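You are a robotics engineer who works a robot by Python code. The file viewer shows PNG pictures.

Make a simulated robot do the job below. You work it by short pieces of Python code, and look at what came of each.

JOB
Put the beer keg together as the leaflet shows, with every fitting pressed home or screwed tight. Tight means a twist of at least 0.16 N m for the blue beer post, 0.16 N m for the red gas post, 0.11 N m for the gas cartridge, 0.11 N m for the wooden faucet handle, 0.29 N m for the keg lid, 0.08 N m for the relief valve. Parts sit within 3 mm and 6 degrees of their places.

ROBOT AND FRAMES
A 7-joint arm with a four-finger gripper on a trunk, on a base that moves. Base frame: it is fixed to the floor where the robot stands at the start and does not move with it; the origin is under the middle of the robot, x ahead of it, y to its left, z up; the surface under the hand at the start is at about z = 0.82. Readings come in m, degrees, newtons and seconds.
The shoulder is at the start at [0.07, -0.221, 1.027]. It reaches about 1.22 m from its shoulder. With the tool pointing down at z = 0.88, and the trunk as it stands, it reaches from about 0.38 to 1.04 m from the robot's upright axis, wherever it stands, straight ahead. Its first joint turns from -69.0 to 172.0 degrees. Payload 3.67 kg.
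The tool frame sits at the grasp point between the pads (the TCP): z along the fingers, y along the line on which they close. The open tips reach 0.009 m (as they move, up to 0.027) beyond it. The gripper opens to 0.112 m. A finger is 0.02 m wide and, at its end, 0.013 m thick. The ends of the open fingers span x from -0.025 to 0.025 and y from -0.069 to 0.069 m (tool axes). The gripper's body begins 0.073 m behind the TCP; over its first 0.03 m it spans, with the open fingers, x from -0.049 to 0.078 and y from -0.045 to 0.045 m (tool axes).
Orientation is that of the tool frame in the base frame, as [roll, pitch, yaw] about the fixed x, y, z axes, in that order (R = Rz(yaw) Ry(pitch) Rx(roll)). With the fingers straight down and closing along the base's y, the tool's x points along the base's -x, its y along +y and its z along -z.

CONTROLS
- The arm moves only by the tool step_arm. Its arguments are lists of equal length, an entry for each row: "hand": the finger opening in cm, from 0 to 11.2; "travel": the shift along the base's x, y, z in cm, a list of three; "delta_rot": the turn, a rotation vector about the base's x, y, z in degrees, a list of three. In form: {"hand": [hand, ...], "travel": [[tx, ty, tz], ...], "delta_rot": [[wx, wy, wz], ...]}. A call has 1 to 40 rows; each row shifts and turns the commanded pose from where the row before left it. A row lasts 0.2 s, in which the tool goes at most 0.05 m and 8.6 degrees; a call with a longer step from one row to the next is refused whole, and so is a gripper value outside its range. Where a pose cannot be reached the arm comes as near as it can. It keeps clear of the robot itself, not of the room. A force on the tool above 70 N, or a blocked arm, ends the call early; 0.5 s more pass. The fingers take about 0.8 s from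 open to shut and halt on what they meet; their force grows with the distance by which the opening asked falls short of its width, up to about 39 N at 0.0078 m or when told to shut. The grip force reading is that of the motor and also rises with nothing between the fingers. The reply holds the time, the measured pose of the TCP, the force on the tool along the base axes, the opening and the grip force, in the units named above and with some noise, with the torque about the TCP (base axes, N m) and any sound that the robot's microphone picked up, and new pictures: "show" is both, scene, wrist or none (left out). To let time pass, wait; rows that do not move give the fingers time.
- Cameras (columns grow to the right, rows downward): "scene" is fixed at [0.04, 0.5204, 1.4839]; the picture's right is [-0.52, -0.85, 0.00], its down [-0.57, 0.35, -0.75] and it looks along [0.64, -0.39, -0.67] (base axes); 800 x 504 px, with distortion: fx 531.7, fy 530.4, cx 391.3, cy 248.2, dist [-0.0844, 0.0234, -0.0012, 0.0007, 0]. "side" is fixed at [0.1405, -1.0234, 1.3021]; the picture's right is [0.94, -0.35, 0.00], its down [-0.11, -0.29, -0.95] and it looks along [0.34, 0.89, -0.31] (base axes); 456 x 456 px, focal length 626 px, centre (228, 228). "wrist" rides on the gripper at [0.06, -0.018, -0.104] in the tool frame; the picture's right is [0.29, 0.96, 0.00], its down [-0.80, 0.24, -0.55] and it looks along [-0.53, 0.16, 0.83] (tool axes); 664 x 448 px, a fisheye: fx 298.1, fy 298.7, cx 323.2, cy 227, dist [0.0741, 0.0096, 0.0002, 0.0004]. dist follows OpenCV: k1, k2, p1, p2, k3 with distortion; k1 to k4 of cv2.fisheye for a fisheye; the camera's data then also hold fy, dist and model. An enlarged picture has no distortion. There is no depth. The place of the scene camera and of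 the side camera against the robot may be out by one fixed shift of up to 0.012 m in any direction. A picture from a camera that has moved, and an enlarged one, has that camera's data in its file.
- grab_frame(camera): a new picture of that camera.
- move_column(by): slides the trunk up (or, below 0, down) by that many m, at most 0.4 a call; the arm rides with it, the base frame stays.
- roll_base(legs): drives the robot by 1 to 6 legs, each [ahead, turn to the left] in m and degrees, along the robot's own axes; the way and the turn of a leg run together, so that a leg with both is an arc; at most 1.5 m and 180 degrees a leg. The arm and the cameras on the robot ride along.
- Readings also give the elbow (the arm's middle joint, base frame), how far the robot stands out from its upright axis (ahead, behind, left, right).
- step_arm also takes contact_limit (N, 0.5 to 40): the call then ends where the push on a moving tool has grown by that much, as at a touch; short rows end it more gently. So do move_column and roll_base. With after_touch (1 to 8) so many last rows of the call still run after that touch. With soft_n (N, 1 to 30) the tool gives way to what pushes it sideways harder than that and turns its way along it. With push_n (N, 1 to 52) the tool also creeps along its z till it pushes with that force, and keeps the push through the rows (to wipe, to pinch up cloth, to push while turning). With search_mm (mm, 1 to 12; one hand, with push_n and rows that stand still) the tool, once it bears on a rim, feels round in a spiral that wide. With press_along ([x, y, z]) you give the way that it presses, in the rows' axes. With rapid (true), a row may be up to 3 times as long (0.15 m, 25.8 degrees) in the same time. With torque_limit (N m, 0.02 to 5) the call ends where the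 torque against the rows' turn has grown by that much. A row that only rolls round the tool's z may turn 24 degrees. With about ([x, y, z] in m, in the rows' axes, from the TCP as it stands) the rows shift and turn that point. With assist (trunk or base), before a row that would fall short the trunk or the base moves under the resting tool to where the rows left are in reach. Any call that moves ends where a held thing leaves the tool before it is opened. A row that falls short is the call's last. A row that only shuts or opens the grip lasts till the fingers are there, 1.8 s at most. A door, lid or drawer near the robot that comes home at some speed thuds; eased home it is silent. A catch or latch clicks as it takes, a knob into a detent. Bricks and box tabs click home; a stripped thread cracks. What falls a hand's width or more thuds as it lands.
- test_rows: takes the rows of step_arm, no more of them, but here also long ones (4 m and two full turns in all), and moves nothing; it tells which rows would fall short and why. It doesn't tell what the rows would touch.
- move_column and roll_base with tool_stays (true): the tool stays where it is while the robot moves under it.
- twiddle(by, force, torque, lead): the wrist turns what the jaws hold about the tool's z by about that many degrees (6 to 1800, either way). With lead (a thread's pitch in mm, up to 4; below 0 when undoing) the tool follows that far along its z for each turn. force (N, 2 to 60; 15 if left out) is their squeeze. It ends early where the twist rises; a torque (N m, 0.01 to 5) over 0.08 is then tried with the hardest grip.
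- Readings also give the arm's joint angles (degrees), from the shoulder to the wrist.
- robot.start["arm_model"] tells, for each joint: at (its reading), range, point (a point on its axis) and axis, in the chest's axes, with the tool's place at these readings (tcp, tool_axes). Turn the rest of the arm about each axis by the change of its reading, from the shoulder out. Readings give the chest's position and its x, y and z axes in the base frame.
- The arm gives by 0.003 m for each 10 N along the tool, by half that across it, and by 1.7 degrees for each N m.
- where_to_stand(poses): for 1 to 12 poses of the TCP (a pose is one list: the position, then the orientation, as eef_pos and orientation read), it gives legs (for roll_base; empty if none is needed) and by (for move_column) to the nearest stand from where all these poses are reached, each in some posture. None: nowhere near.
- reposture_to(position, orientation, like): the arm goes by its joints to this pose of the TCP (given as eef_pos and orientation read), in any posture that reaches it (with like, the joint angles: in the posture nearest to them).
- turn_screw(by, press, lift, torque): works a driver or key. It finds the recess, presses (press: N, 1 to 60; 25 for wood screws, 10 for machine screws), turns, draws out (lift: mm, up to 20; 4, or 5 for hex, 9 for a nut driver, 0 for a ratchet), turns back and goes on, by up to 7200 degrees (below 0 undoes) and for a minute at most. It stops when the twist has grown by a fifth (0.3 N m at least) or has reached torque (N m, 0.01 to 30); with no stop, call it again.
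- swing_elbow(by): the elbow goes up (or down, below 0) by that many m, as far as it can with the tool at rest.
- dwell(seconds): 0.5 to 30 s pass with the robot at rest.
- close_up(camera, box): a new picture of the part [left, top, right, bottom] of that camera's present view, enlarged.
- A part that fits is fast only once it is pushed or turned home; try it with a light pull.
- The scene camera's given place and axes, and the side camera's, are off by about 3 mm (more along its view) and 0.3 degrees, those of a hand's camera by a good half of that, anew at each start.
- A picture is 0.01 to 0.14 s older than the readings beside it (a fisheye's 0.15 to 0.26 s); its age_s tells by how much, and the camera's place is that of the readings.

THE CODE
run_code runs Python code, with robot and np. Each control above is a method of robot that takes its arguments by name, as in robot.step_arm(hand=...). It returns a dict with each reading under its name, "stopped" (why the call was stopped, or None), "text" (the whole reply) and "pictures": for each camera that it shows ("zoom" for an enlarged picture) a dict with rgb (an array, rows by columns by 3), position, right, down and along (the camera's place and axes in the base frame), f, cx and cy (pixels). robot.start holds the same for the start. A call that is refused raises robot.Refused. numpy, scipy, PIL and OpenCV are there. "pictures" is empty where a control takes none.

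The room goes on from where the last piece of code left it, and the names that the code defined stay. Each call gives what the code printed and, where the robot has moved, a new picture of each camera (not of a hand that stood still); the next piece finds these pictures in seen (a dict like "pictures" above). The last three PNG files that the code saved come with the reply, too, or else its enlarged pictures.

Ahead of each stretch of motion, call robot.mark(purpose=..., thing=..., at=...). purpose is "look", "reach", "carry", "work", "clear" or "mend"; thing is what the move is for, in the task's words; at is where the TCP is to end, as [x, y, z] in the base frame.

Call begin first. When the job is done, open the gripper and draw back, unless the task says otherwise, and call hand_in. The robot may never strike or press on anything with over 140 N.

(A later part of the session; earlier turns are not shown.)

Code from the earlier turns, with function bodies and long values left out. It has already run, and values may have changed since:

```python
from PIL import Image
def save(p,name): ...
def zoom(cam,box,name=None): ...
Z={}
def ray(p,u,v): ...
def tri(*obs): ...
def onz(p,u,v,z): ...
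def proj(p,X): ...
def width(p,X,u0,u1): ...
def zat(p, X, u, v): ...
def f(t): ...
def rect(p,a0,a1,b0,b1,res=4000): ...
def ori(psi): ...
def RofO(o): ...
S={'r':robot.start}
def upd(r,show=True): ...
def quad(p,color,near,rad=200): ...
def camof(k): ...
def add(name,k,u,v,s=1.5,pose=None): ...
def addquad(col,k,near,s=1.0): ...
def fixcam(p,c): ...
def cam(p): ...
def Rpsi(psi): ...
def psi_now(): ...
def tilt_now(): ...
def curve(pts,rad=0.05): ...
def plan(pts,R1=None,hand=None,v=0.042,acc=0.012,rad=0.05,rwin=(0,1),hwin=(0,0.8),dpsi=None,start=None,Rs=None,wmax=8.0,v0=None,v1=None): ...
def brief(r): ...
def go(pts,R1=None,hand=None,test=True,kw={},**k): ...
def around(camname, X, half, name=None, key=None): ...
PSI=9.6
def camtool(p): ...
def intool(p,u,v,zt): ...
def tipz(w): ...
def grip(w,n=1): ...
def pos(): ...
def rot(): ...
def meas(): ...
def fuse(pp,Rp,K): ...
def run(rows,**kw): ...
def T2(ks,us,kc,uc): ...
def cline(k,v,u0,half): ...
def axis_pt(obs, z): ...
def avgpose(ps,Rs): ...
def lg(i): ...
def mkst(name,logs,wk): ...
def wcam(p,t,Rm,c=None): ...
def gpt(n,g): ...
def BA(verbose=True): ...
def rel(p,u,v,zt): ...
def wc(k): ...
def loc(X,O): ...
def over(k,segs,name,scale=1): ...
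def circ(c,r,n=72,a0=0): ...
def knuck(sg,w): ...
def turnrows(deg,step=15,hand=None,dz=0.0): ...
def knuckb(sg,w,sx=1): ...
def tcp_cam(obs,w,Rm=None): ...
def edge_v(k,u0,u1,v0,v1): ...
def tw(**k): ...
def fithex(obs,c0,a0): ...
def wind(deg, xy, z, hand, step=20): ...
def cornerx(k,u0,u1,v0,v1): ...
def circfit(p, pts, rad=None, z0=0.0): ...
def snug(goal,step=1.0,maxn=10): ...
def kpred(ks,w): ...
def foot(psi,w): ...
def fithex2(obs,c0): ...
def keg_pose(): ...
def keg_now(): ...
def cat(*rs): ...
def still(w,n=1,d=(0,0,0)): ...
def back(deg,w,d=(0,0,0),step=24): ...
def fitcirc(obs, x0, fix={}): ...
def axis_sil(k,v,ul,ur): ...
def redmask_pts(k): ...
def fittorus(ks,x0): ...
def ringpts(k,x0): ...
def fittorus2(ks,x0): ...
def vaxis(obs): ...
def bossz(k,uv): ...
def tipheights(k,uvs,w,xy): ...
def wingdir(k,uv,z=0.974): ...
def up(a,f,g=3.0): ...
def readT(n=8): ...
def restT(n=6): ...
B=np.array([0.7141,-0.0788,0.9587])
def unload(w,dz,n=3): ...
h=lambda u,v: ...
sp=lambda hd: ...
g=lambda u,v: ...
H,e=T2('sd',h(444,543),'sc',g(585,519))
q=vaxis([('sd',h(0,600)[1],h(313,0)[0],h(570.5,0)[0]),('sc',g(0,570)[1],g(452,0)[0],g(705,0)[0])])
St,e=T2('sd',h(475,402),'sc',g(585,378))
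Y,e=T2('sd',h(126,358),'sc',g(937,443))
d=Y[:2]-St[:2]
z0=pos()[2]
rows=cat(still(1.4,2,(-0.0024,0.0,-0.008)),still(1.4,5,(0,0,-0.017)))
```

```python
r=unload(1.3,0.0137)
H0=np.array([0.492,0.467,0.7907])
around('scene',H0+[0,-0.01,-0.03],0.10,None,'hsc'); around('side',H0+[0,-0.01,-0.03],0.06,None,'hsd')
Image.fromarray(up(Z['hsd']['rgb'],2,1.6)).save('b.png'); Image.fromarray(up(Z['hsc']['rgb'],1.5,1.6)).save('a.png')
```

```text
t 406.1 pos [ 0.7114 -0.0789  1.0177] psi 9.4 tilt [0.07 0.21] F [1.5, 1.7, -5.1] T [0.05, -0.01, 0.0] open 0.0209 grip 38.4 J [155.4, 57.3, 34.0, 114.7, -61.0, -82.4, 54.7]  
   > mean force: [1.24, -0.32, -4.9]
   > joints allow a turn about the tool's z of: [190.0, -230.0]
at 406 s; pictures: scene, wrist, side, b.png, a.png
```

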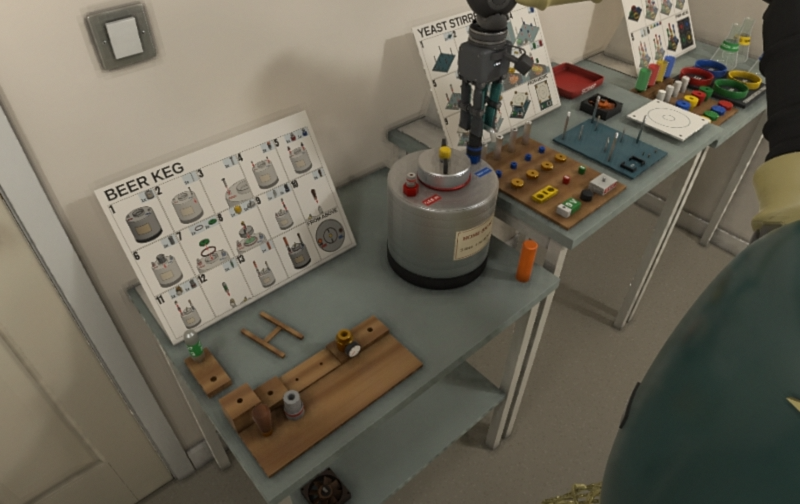

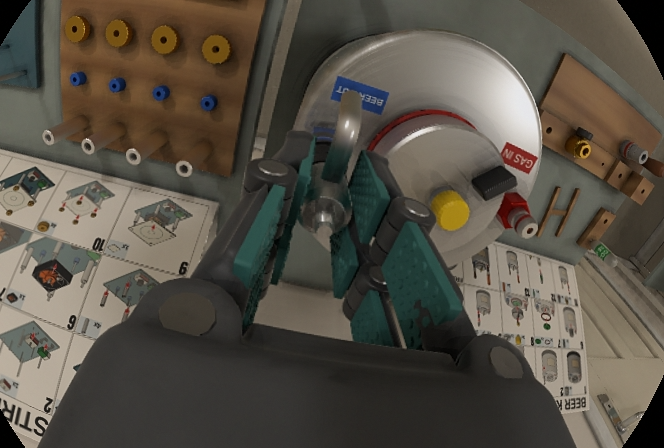

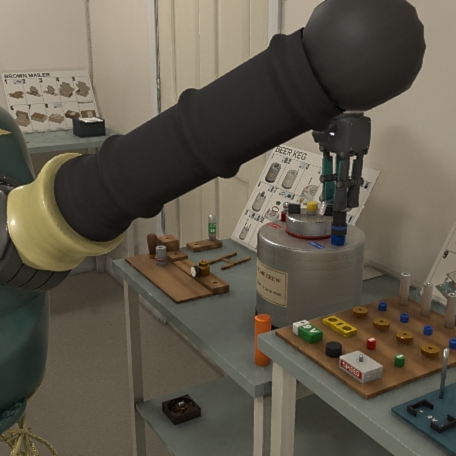

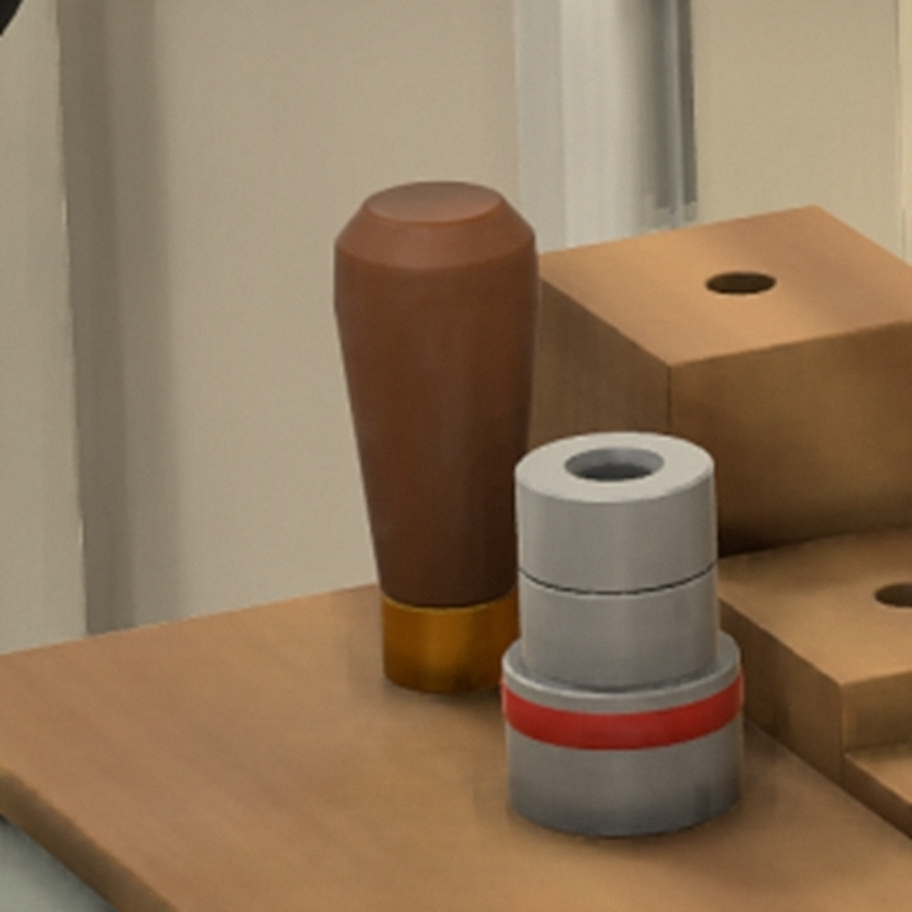

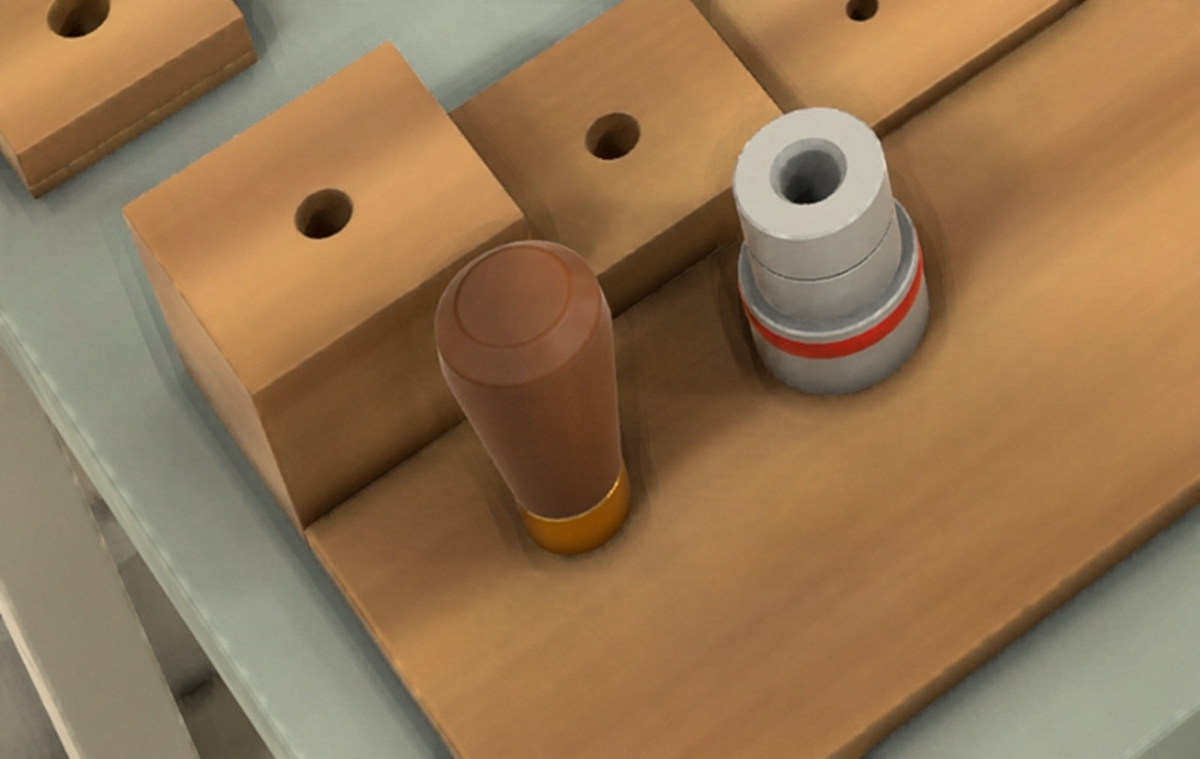

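```python
Ht,e=T2('hsd',h(433,201),'hsc',g(513,295)); print('handle top',Ht,e)
Gt,e=T2('hsd',h(614,464),'hsc',g(808,171)); print('grey top',Gt,e)
Bk,e=T2('hsd',h(668,366),'hsc',g(525,217)); print('block corner',Bk,e,loc(Bk,Ht))
robot.mark(purpose='clear',thing='faucet',at=[0.7115,-0.079,1.07])
r=run(still(3.6,1)); S['p'],S['R']=meas()
robot.mark(purpose='reach',thing='wooden faucet handle',at=[0.492,0.467,0.80])
p=pos()
r=go([(p[0],p[1],1.10),(0.58,0.15,1.08),(Ht[0],Ht[1],0.96),(Ht[0],Ht[1],0.832)],Rpsi(PSI+180),4.0,dpsi=PSI+180-psi_now(),rwin=(0.08,0.92))
around('scene',(Ht[0],Ht[1],0.805),0.085,'a.png','sc'); around('side',(Ht[0],Ht[1],0.805),0.065,'b.png','sd')
Z['w']=robot.grab_frame(camera='wrist')['pictures']['wrist']
kpred(['sc','sd'],0.04)
```

```text
handle top [0.492  0.4669 0.7921] 0.08
grey top [0.5018 0.4153 0.772 ] 0.03
block corner [0.5202 0.4584 0.7686] 0.07 [ 26.4 -13.1 -23.5]
t 407.1 pos [ 0.7115 -0.0781  1.019 ] psi 9.4 tilt [0.06 0.24] F [-0.3, 0.0, -0.3] T [-0.01, 0.02, 0.0] open 0.0353 grip 0.2 J [155.4, 57.3, 34.1, 114.7, -61.0, -82.4, 54.7]  
   > mean force: [0.37, -0.06, -0.98]
   > joints allow a turn about the tool's z of: [190.0, -230.0]
   est [ 0.7114 -0.0786  1.0182] innov mm [0.1 0.7 1.1] deg [0.1  0.02 0.  ]
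t 413.5 pos [0.4942 0.4668 0.8321] psi -170.5 tilt [0.12 0.11] F [-0.5, 0.3, -0.3] T [-0.02, -0.02, 0.0] open 0.0405 grip 0.0 J [109.6, 5.7, 71.1, 96.4, -71.8, -71.9, -79.9]  
   > joints allow a turn about the tool's z of: [260.0, -90.0]
   est [0.4942 0.4668 0.832 ] innov mm [ 2.2 -0.1  0.1] deg [ 0.25 -0.26 -0.3 ]
   rows 29 err mm [ 2.2 -0.   0. ]
sc {(1, 1): [438.0, -63.0], (1, -1): [568.0, 97.0], (-1, 1): [147.0, 115.0], (-1, -1): [271.0, 290.0]}
sd {(1, 1): [359.0, 78.0], (1, -1): [188.0, 105.0], (-1, 1): [262.0, 19.0], (-1, -1): [95.0, 45.0]}
at 413 s; pictures: scene, wrist, side, a.png, b.png
```

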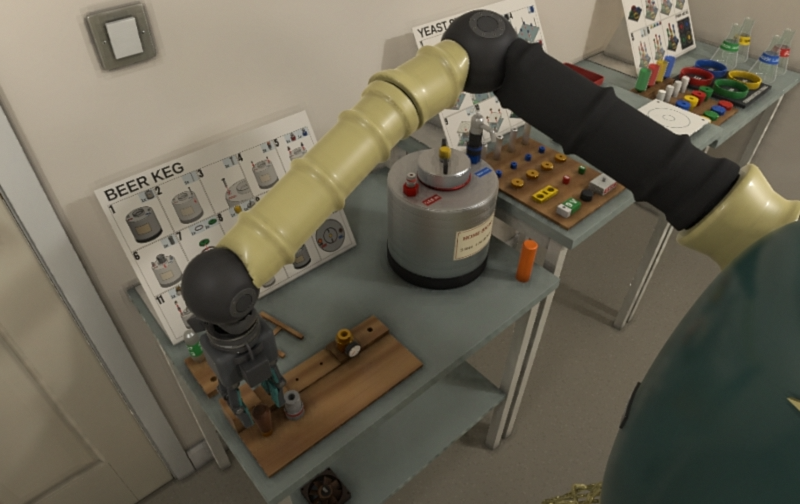

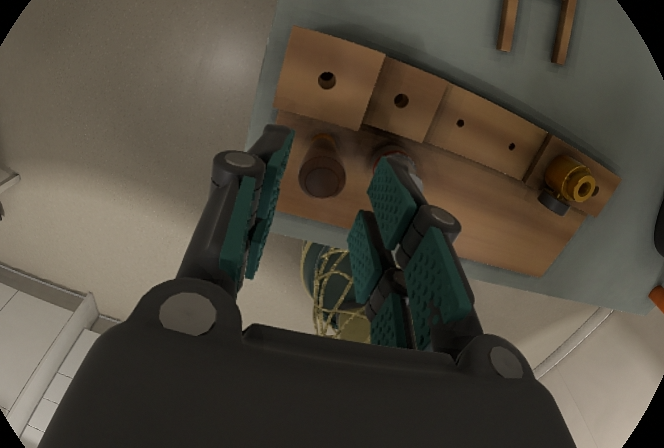

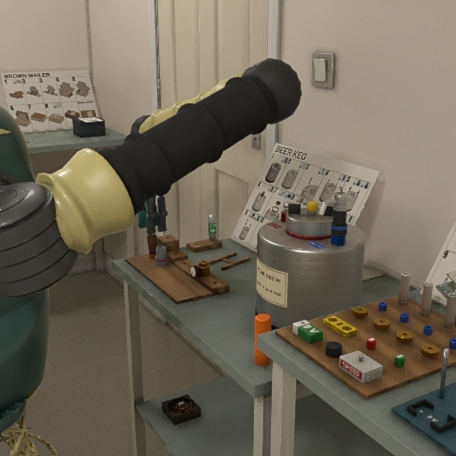

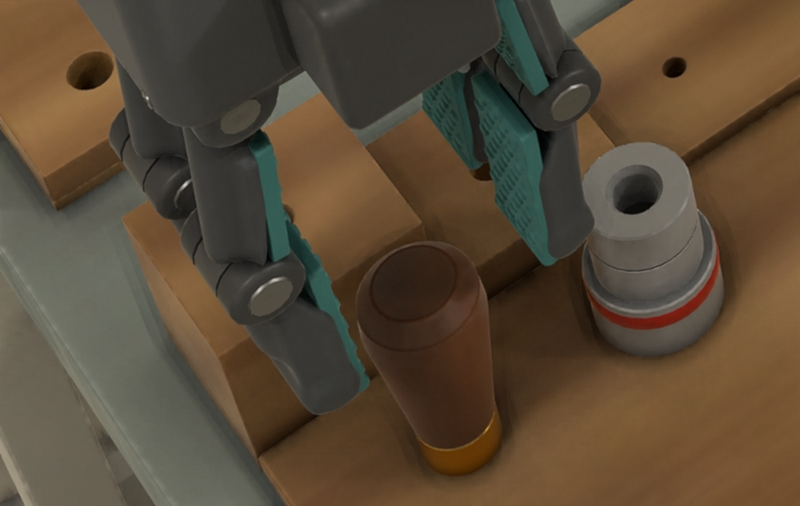

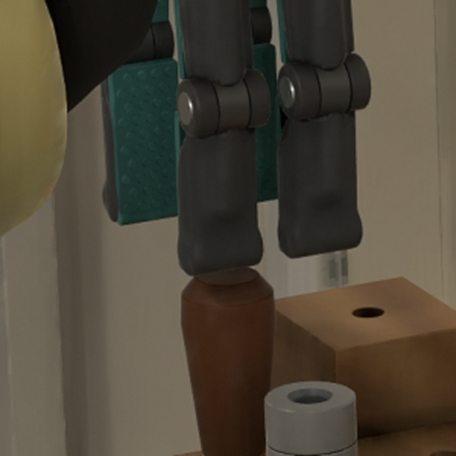

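```python
t,e=tcp_cam([('sc',-1,(270,297),-1),('sc',1,(570,103),-1),('sd',1,(185,108),-1)],0.0405); print(t,e,(t-pos())*1000)
print('elbow',S['r']['elbow'], rel(Z['w'],321,181,pos()[2]-0.792))
around('scene',B+[-0.01,0,0.04],0.08,None,'ksc'); around('side',B+[-0.01,0,0.035],0.055,None,'ksd')
Image.fromarray(up(Z['ksd']['rgb'],2,1.6)).save('b.png'); Image.fromarray(up(Z['ksc']['rgb'],1.5,1.6)).save('a.png')
```

```text
[0.4934 0.4673 0.8313] [ 0.5  0.2 -0.4 -0.1  0.1 -0.2] [-0.8459  0.4109 -0.783 ]
elbow [0.6122, 0.0192, 1.1925] [-0.0025 -0.0009  0.04  ]
at 413 s; pictures: b.png, a.png
```

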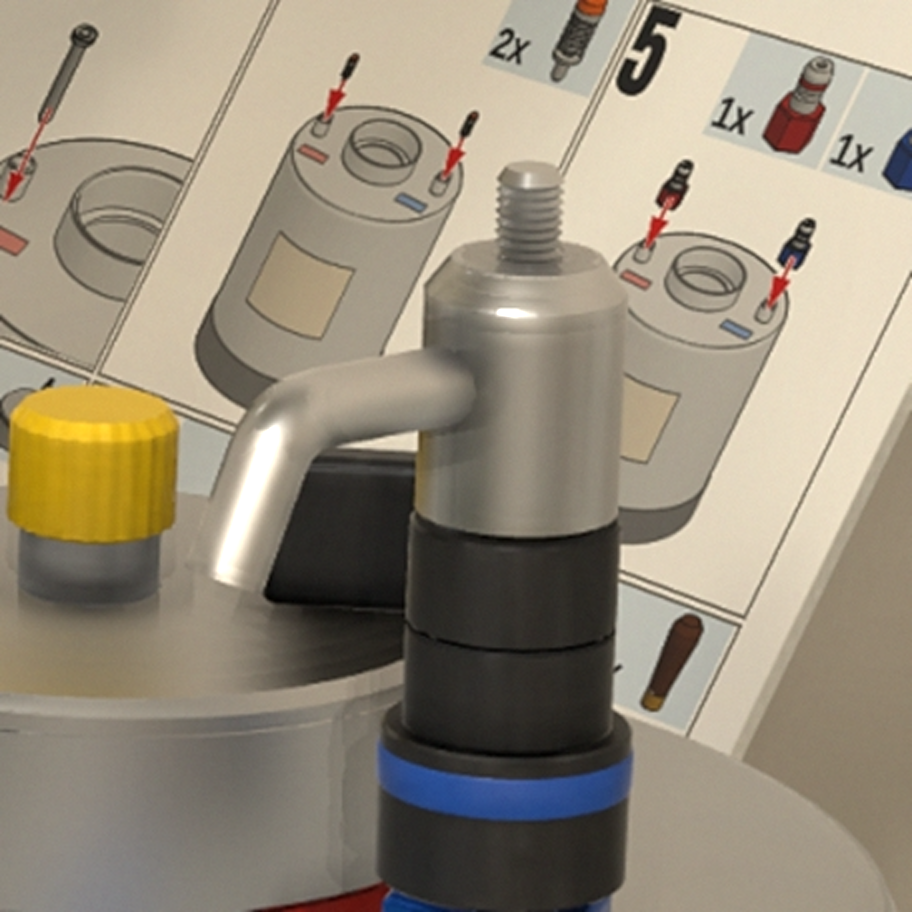

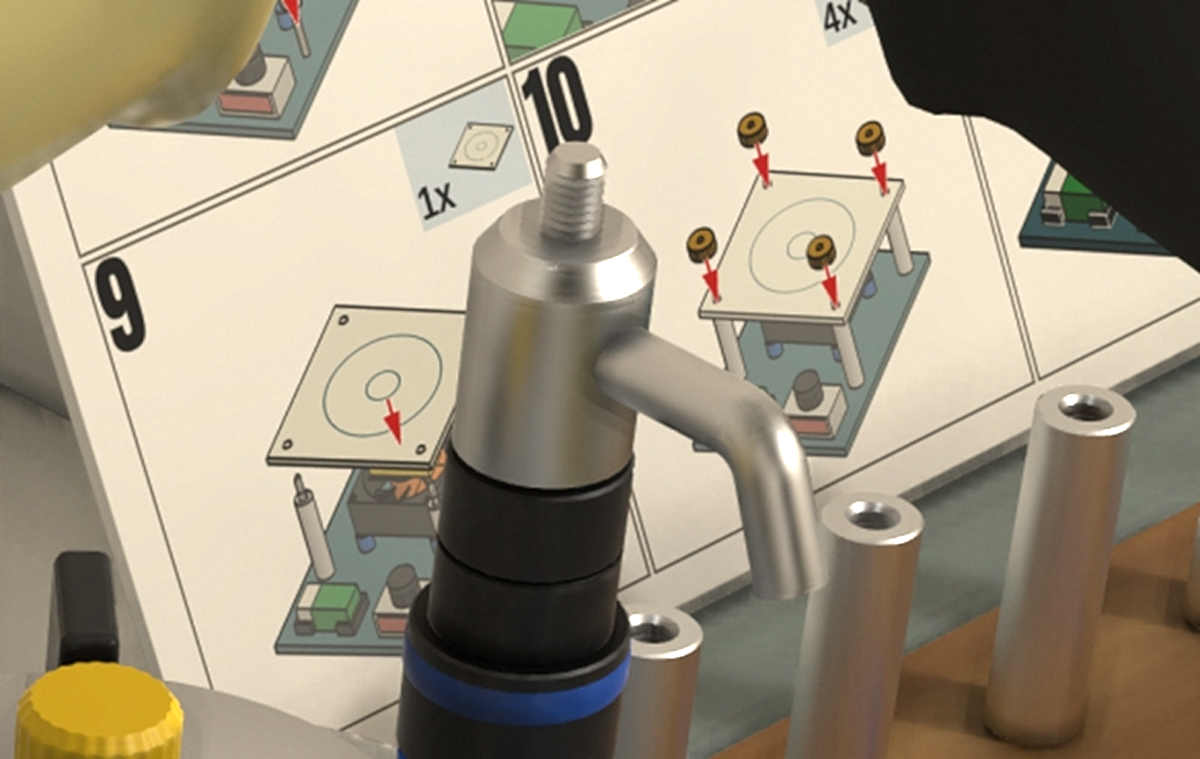

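```python
ST,e=T2('ksd',h(531,170),'ksc',g(577,153)); print('stud',ST,e)
Y,e=T2('ksd',h(236,577),'ksc',g(788,585)); d=Y[:2]-ST[:2]; print(Y,e,np.degrees(np.arctan2(d[1],d[0]))+180,np.linalg.norm(d))
d=np.array([Ht[0],Ht[1],0.8005])-t; print(d*1000); assert np.abs(d[:2]).max()<0.004
r=go([pos()+[d[0],d[1],-0.010],pos()+d],Rpsi(PSI+180),3.4,rad=0.01)
r=run(still(1.8,1))
around('scene',(Ht[0],Ht[1],0.77),0.085,'a.png','sc'); around('side',(Ht[0],Ht[1],0.77),0.06,'b.png','sd')
print(S['r']['elbow'])
```

```text
stud [ 0.7132 -0.0782  1.0275] 0.03
[ 0.6714 -0.086   0.9834] 0.47 10.65582940092358 0.042478914235182866
[ -1.3824  -0.3733 -30.7609]
t 414.5 pos [0.4911 0.467  0.8024] psi -170.3 tilt [0.02 0.05] F [-1.4, -0.2, -0.9] T [0.01, 0.01, 0.01] open 0.0344 grip 0.1 J [107.8, 5.3, 69.8, 96.8, -73.7, -70.2, -79.5]  
   > joints allow a turn about the tool's z of: [270.0, -90.0]
   est [0.4924 0.4666 0.8016] innov mm [-1.7  0.5  1.1] deg [ 0.21 -0.06  0.3 ]
   rows 3 err mm [-0.4  0.1  0.3]
t 415.2 pos [0.4913 0.467  0.8024] psi -170.3 tilt [0.03 0.09] F [0.2, 0.3, 1.1] T [-0.03, -0.01, -0.03] open 0.0242 grip 22.7 J [107.9, 5.3, 69.8, 96.7, -73.7, -70.2, -79.6]  
   > mean force: [-0.14, 0.26, 0.78]
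   > joints allow a turn about the tool's z of: [270.0, -90.0]
   est [0.4921 0.4667 0.8018] innov mm [-1.1  0.4  0.8] deg [ 0.16 -0.05  0.23]
[0.6148, 0.0276, 1.1761]
at 415 s; pictures: scene, wrist, side, a.png, b.png
```

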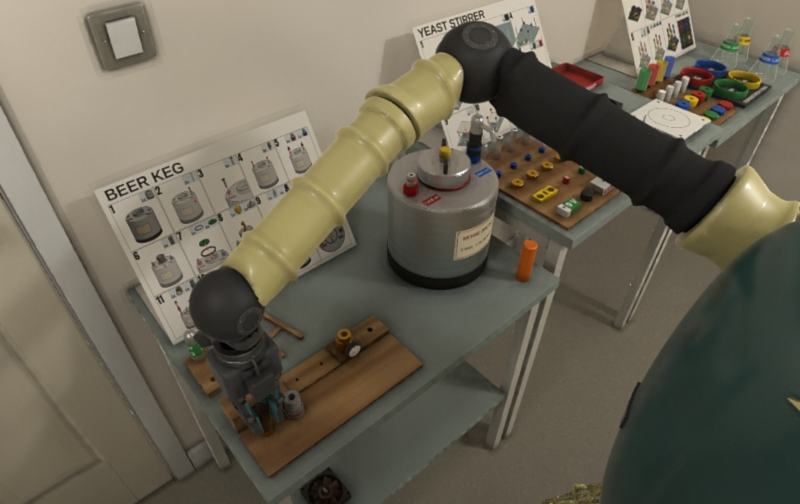

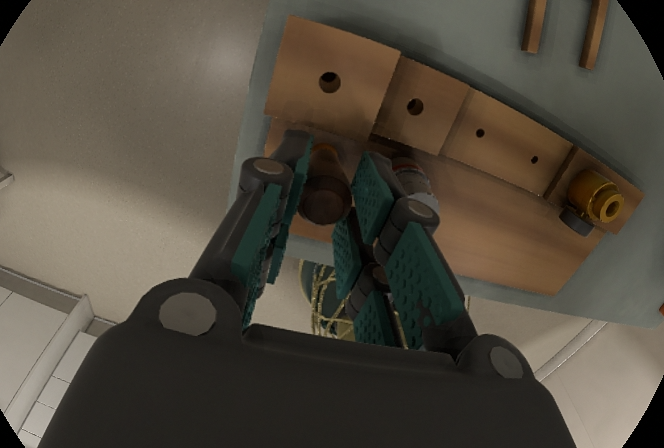

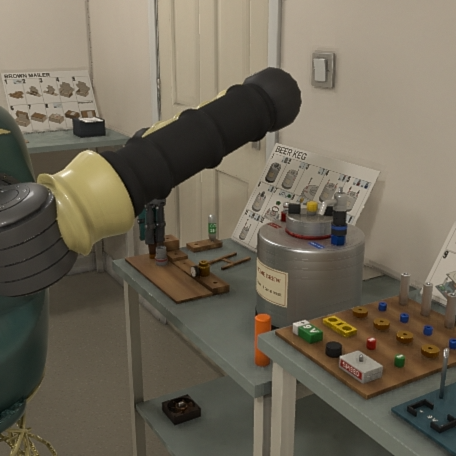

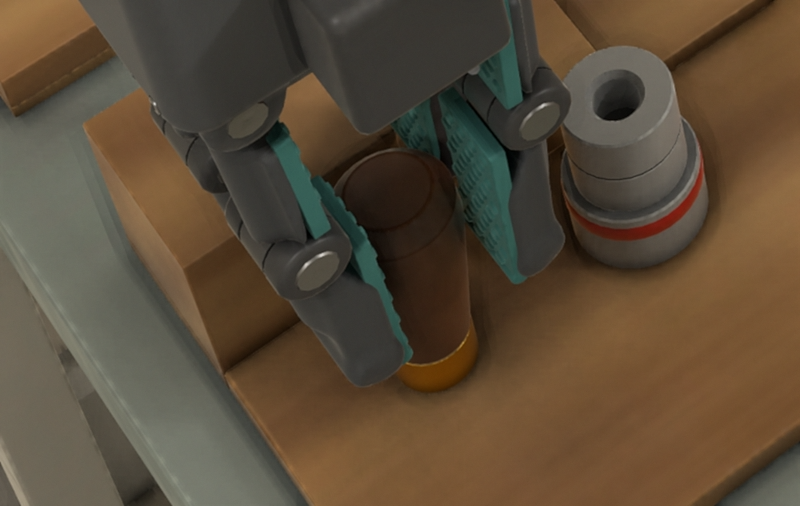

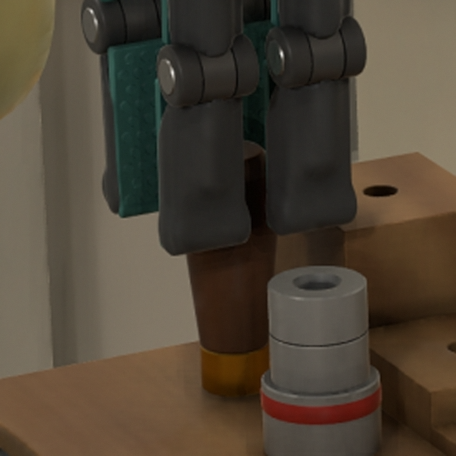

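```python
robot.mark(purpose='carry',thing='wooden faucet handle',at=[0.7125,-0.0785,1.095])
p=pos()
r=go([(p[0],p[1],0.99),(0.58,0.15,1.14),(0.7125,-0.0787,1.155),(0.7125,-0.0787,1.1105)],Rpsi(212),rwin=(0.3,0.9))
print(S['r']['elbow'])
around('scene',ST+[0,0,0.02],0.075,None,'sc'); around('side',ST+[0,0,0.02],0.05,None,'sd')
Image.fromarray(up(Z['sd']['rgb'],2,1.6)).save('b.png'); Image.fromarray(up(Z['sc']['rgb'],1.5,1.6)).save('a.png')
```

```text
t 421.0 pos [ 0.7108 -0.0788  1.1105] psi -148.0 tilt [-0.08 -0.05] F [-0.1, 0.4, -0.6] T [-0.01, 0.02, -0.02] open 0.0242 grip 22.6 J [135.2, 63.9, 70.5, 109.1, -64.6, -104.0, -142.1]  
   > joints allow a turn about the tool's z of: [330.0, -30.0]
   est [ 0.7117 -0.0787  1.1105] innov mm [-1.7 -0.1  0. ] deg [-0.11  0.17 -0.  ]
   rows 23 err mm [-0.8 -0.  -0. ]
[0.5206, -0.4989, 1.2043]
at 421 s; pictures: scene, wrist, side, b.png, a.png
```

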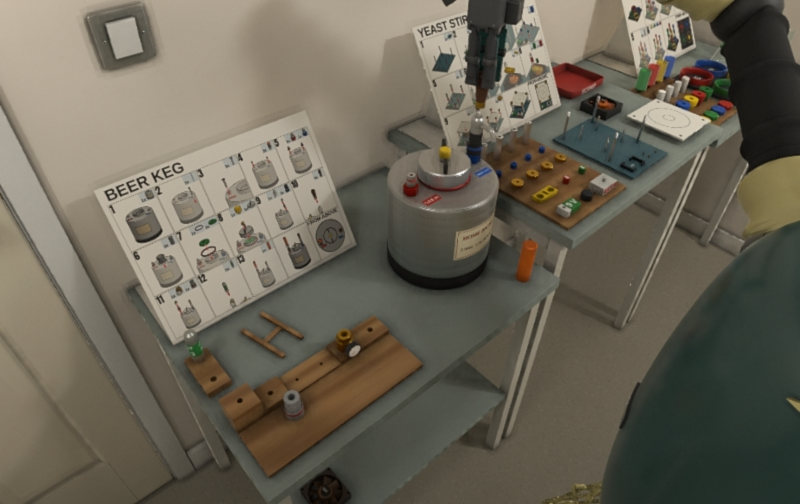

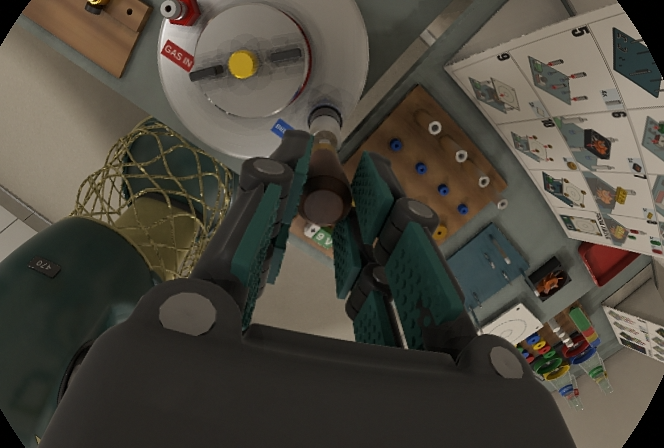

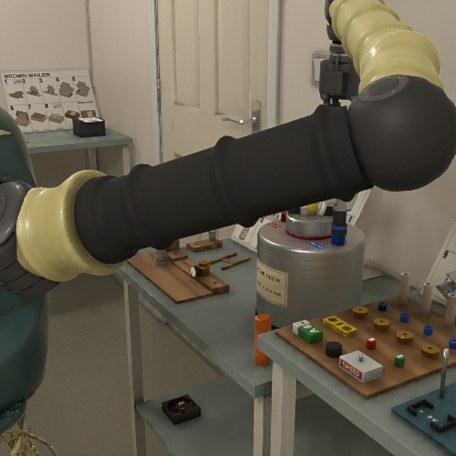

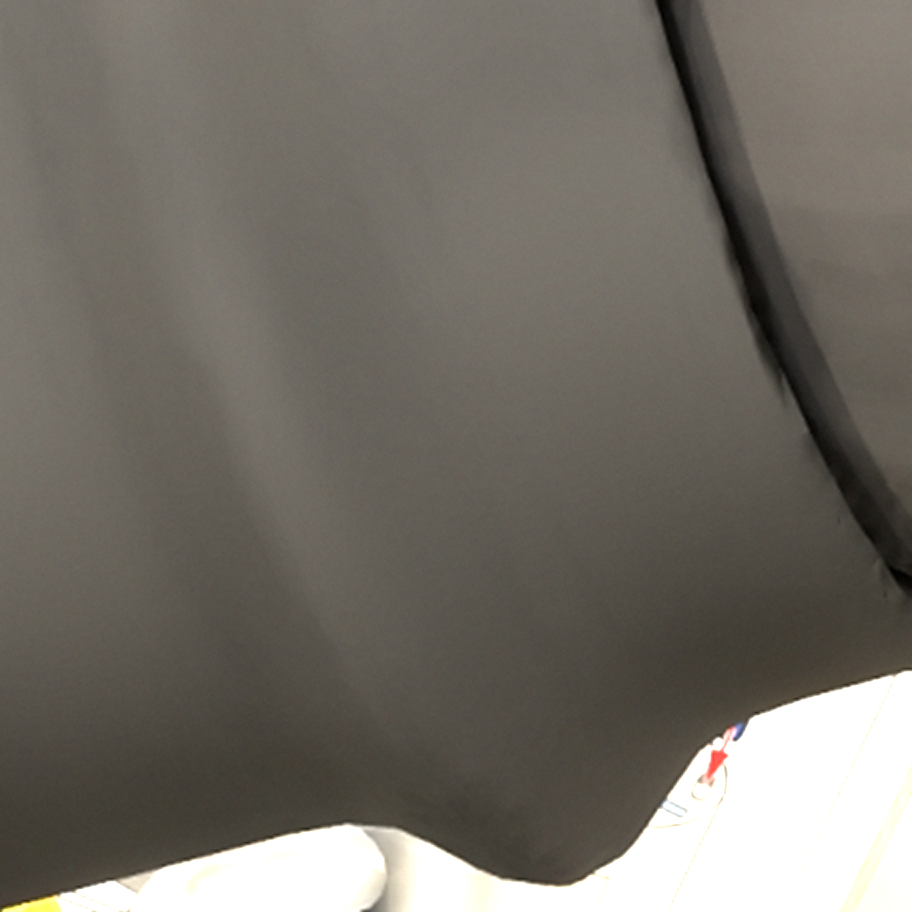

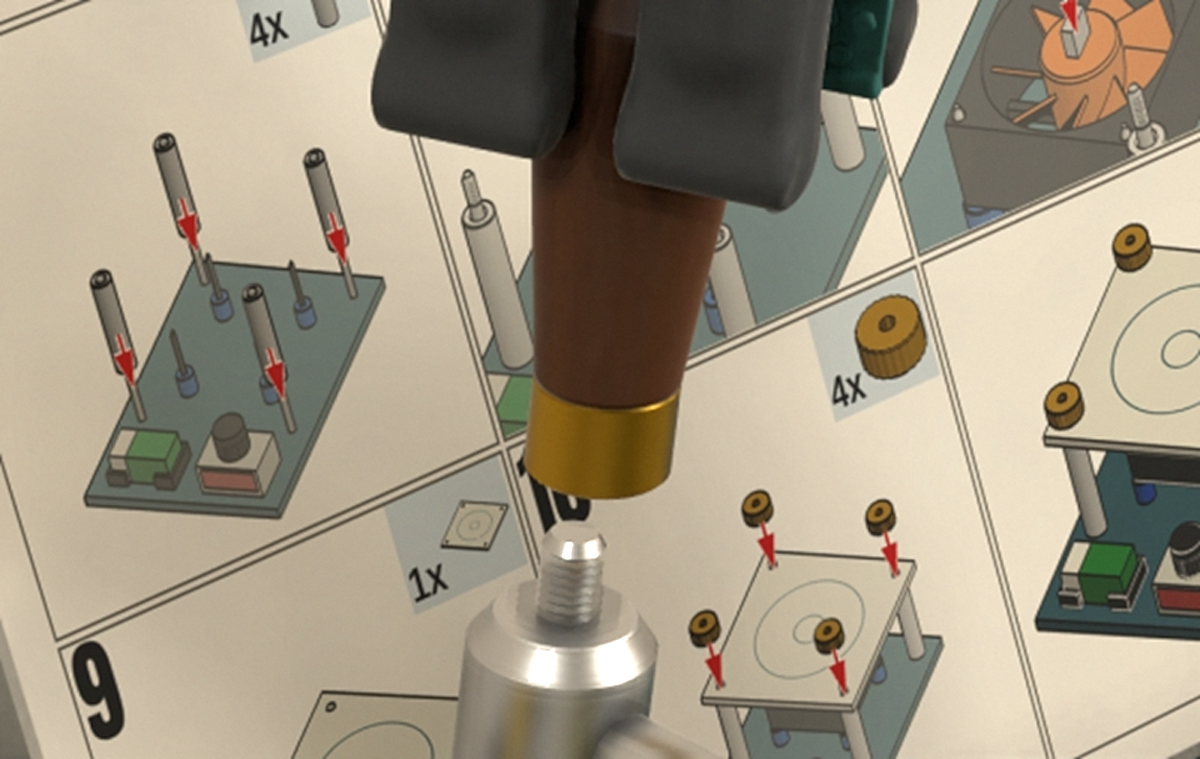

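```python
z=zoom('wrist',[275,95,375,195]); Z['wz']=z; print(z['rgb'].shape); Image.fromarray(up(z['rgb'],2,1.6)).save('b.png')
```

```text
(664, 664, 3)
at 421 s; pictures: b.png
```

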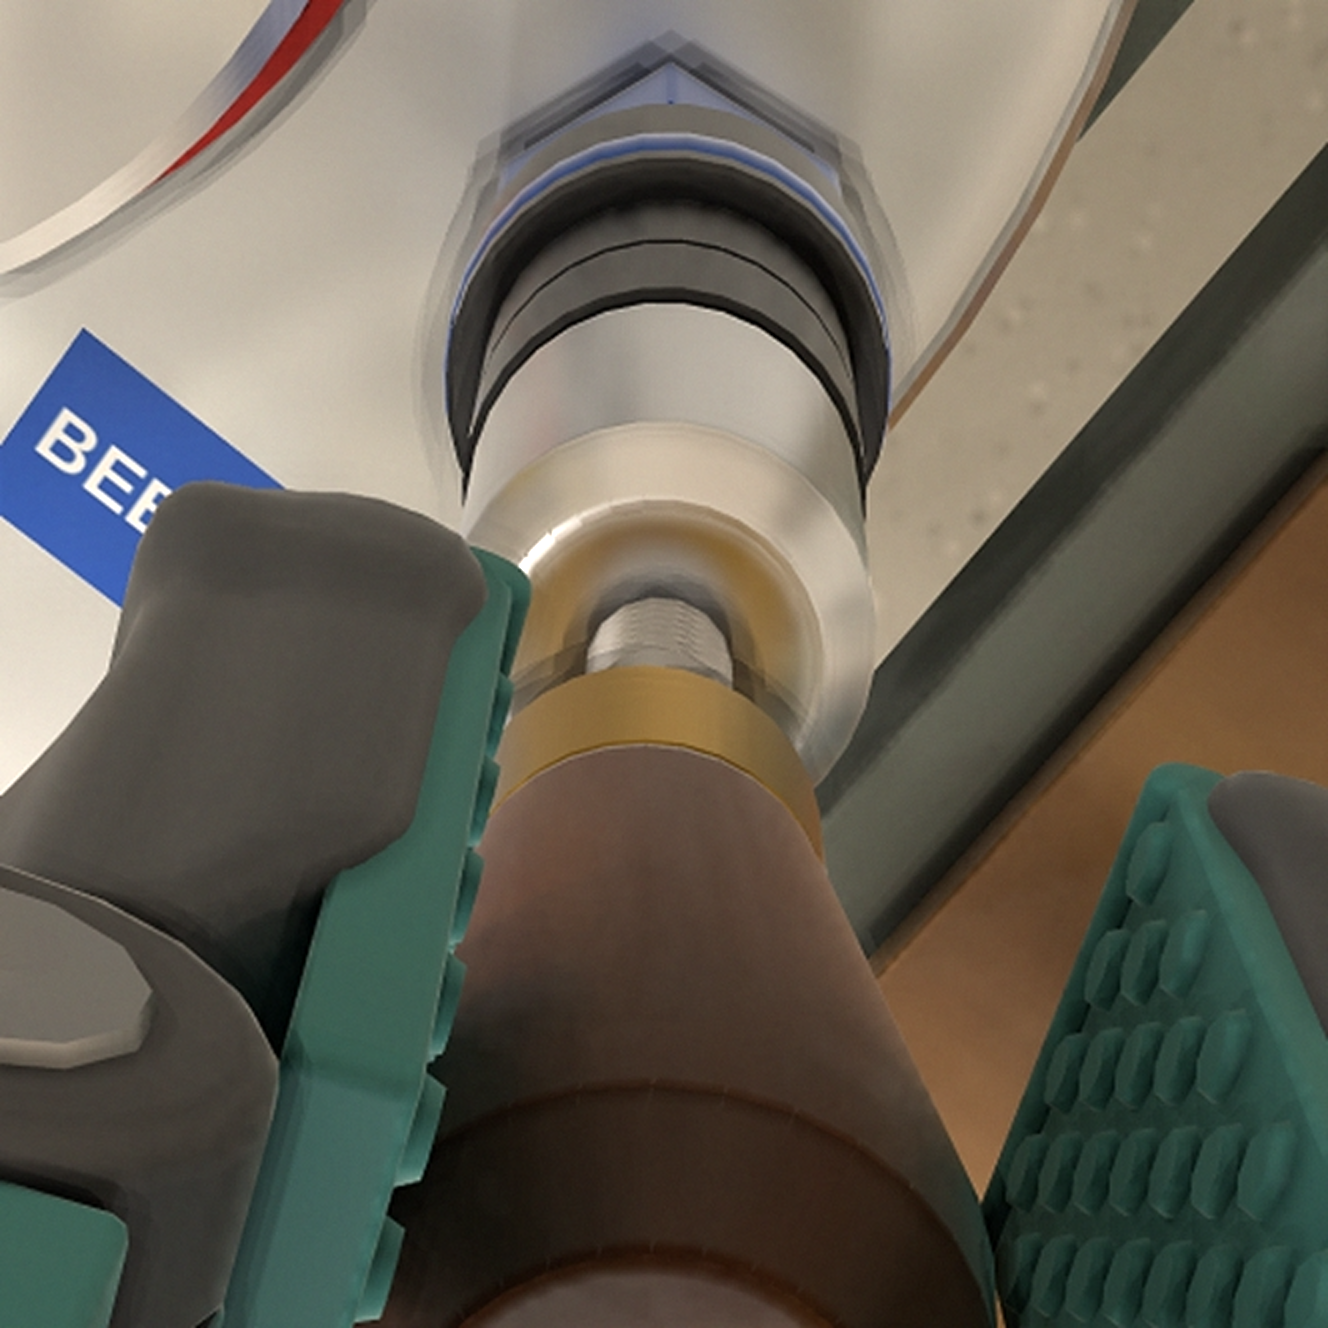

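```python
def cfit(k,pts,z,f=lambda u,v:(u,v)):
    X=np.array([onz(cam(k),*f(*p_),z) for p_ in pts])[:,:2]
    A=np.c_[2*X,np.ones(len(X))]; s=np.linalg.lstsq(A,(X**2).sum(1),rcond=None)[0]; rr=np.sqrt(s[2]+s[0]**2+s[1]**2)
    return s[:2],rr,np.std(np.linalg.norm(X-s[:2],axis=1))
fl=cfit('wz',[(513,724),(560,688),(600,672),(650,665),(700,673),(750,699),(790,740)],1.0365,h)
fu=cfit('wz',[(499,812),(540,777),(590,752),(645,743),(700,752),(750,779),(790,815),(815,855)],1.047,h)
fb=cfit('wz',[(475,527),(520,473),(580,436),(660,421),(740,437),(800,475),(850,540),(873,620),(862,710)],1.0128,h)
print(fl,fu,fb,sep='\n')
def lat(k,uv):
    o,d=ray(cam(k),*uv); n=np.array([-d[1],d[0]]); n/=np.linalg.norm(n); return n,o[:2]
# lateral offsets (stud minus ferrule) in both cameras
n1,o1=lat('sc',g(598.5,455)); n1s,_=lat('sc',g(572,560))
dist=np.linalg.norm(ST[:2]-o1); a1=np.arcsin(np.cross(np.r_[n1,0],np.r_[n1s,0])[2])*dist; print('scene: n',n1,'stud-ferrule mm',a1*1000)
cw=cam('wz')['position'][:2]; dw=fb[0]-cw; n2=np.array([-dw[1],dw[0]])/np.linalg.norm(dw); a2=n2@(fb[0]-0.5*(fl[0]+fu[0])); print('wrist: n',n2,a2*1000, 'along',(fb[0]-fl[0])@dw/np.linalg.norm(dw)*1000)
dxy=np.linalg.solve(np.array([n1,n2]),[a1,a2]); print('move',dxy*1000)
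X=np.r_[ST[:2]-dxy,1.03]; dn=(cam('sc')['position']-X)[:2]; dn/=np.linalg.norm(dn); print('ferrule bottom',zat(cam('sc'),X+np.r_[dn*0.0087,0],*g(597,498)))
```

```text
(array([ 0.7103, -0.0786]), np.float64(0.008707158888457493), np.float64(2.6196163041892387e-05))
(array([ 0.7099, -0.0789]), np.float64(0.00871625246795685), np.float64(5.080411157898725e-05))
(array([ 0.7124, -0.0773]), np.float64(0.01185912351339999), np.float64(4.5094996531940116e-05))
scene: n [0.6615 0.7499] stud-ferrule mm 1.663342018417717
wrist: n [ 0.7615 -0.6482] 0.8079552448473739 along -2.4270268571254174
move [1.6843 0.7322]
ferrule bottom 1.0371533593585438
at 421 s; pictures: none, as the robot has not moved
```

```python
z0=pos()[2]
rows=cat(still(1.8,2,(0.0017,0.0007,-0.006)),still(1.8,6,(0,0,-0.014)))
r=run(rows,contact_limit=4); print('down',(z0-pos()[2])*1000)
around('scene',ST+[0,0,0.01],0.075,None,'sc'); Image.fromarray(up(Z['sc']['rgb'],1.5,1.6)).save('a.png')
z=zoom('wrist',[275,95,375,195]); Z['wz']=z; Image.fromarray(up(z['rgb'],1,1.6)).save('b.png')
```

```text
t 423.2 pos [ 0.7124 -0.0802  1.0964] psi -148.0 tilt [-0.13  0.02] F [-0.3, 0.8, 1.4] T [0.03, 0.0, -0.02] open 0.0242 grip 22.9 J [134.6, 64.5, 69.6, 110.0, -65.4, -102.7, -142.2] STOP stopped in row 8: the force on the tool changed by as much as was asked; the commanded pose now lies on the row's line, as far along as the tool got
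   > joints allow a turn about the tool's z of: [330.0, -30.0]
   > stopped in row 8: the force on the tool changed by as much as was asked; the commanded pose now lies on the row's line, as far along as the tool got
   est [ 0.7126 -0.0798  1.0964] innov mm [-1.  -2.2  5.9] deg [ 0.08  0.06 -0.  ]
down 14.099797187499874
at 423 s; pictures: scene, wrist, side, a.png, b.png
```

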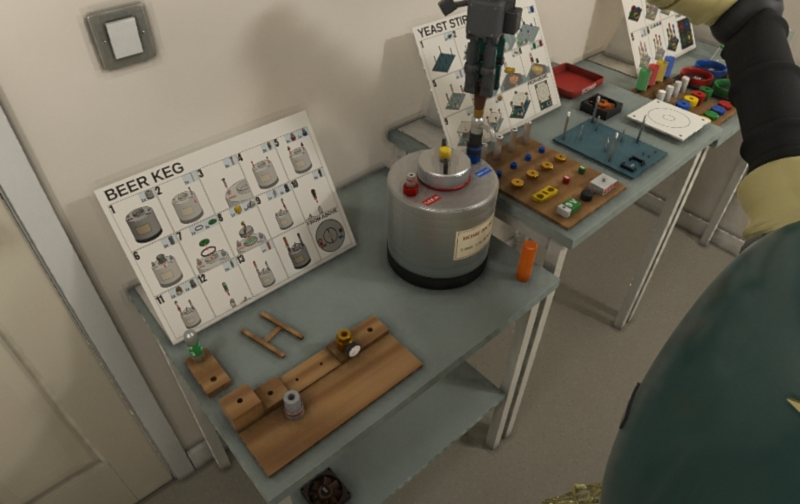

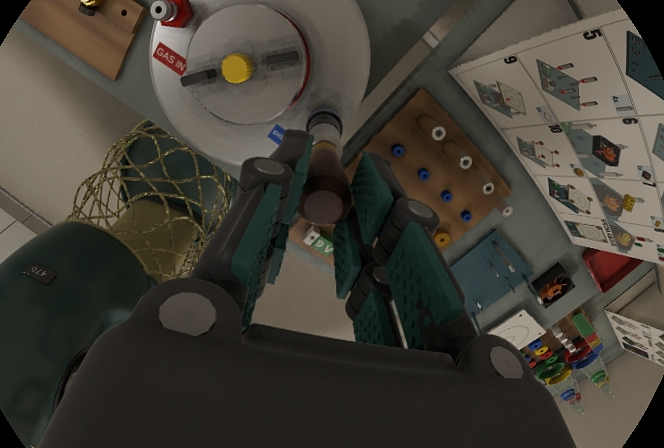

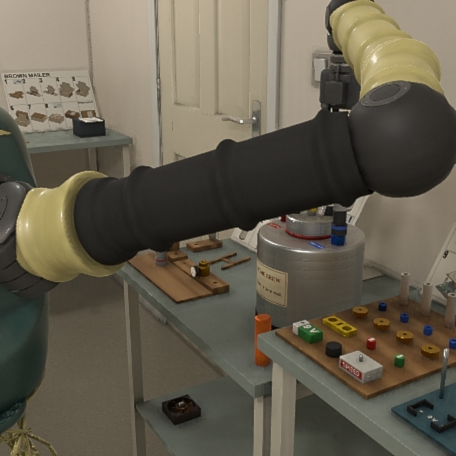

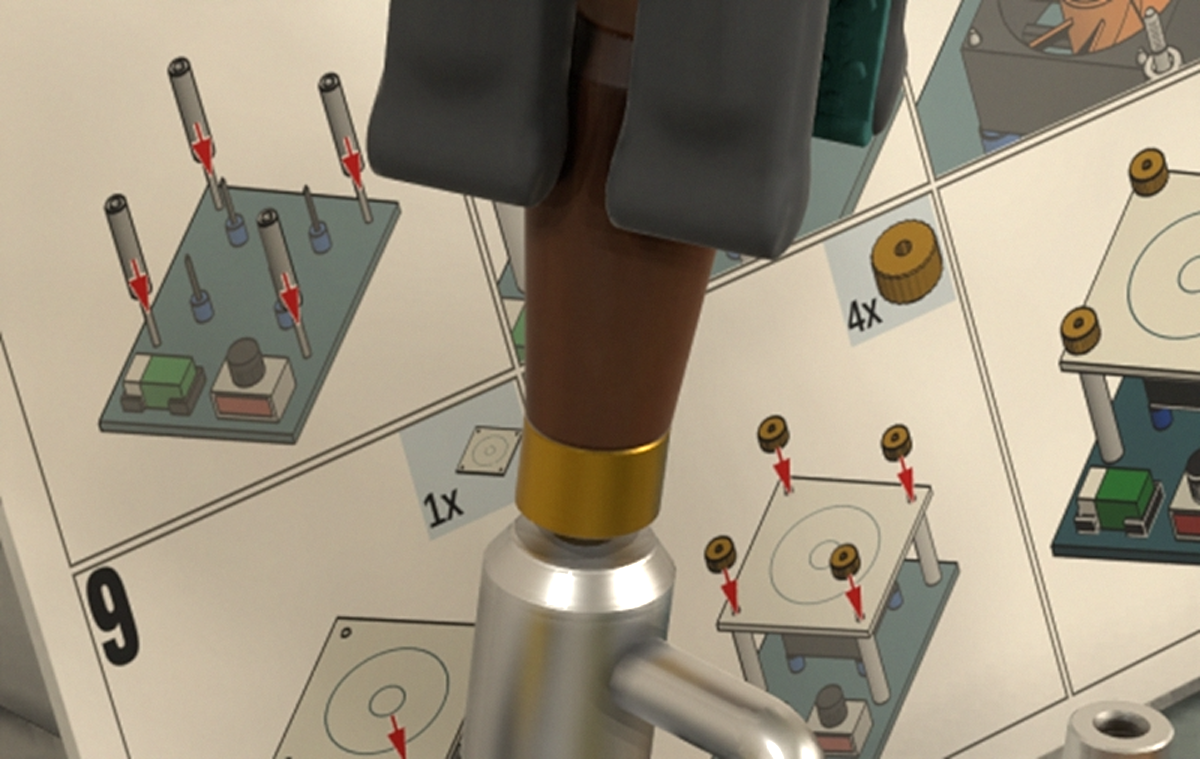

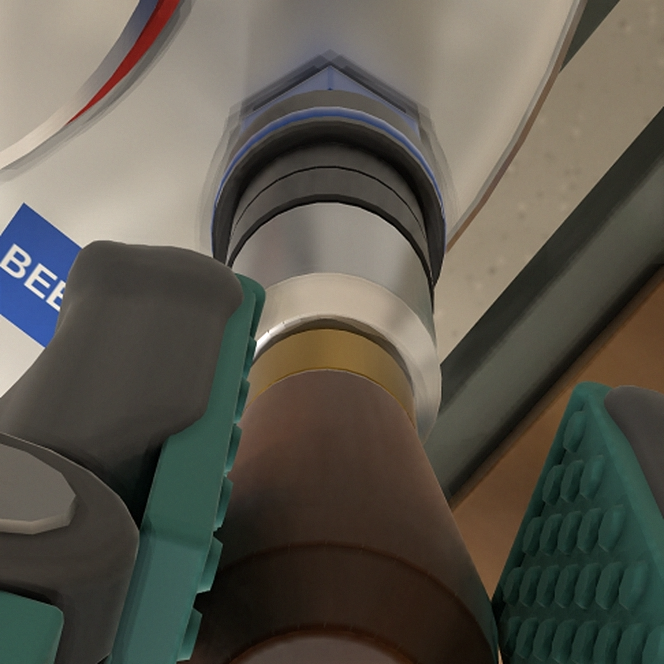

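```python
robot.mark(purpose='work',thing='wooden faucet handle',at=[0.7126,-0.079,1.092])
def ferr(v=None):
    around('scene',ST+[0,0,-0.005],0.06,None,'sc'); Image.fromarray(up(Z['sc']['rgb'],1.5,1.6)).save('a.png'); return Z['sc']['rgb']
a0=ferr().copy()
r=run(turnrows(250,14),push_n=3,torque_limit=0.08)
a1=ferr()
Image.fromarray(np.concatenate([up(a0[130:400,280:620],2,1.6),up(a1[130:400,280:620],2,1.6)],1)).save('a.png')
around('side',ST+[0,0,-0.005],0.05,None,'sd'); Image.fromarray(up(Z['sd']['rgb'],2,1.6)).save('b.png')
```

```text
t 427.3 pos [ 0.7127 -0.0785  1.0933] psi -38.1 tilt [-0.02  0.2 ] F [-0.2, 1.9, 1.3] T [0.15, -0.03, 0.01] open 0.0242 grip 23.0 J [164.3, 49.8, 27.3, 110.1, -51.4, -82.8, 96.0]  
   > joints allow a turn about the tool's z of: [80.0, -280.0]
   est [ 0.7127 -0.0788  1.0933] innov mm [ 0.1  1.3 -3.1] deg [ 0.4   0.06 -0.1 ]
at 427 s; pictures: scene, wrist, side, a.png, b.png
```

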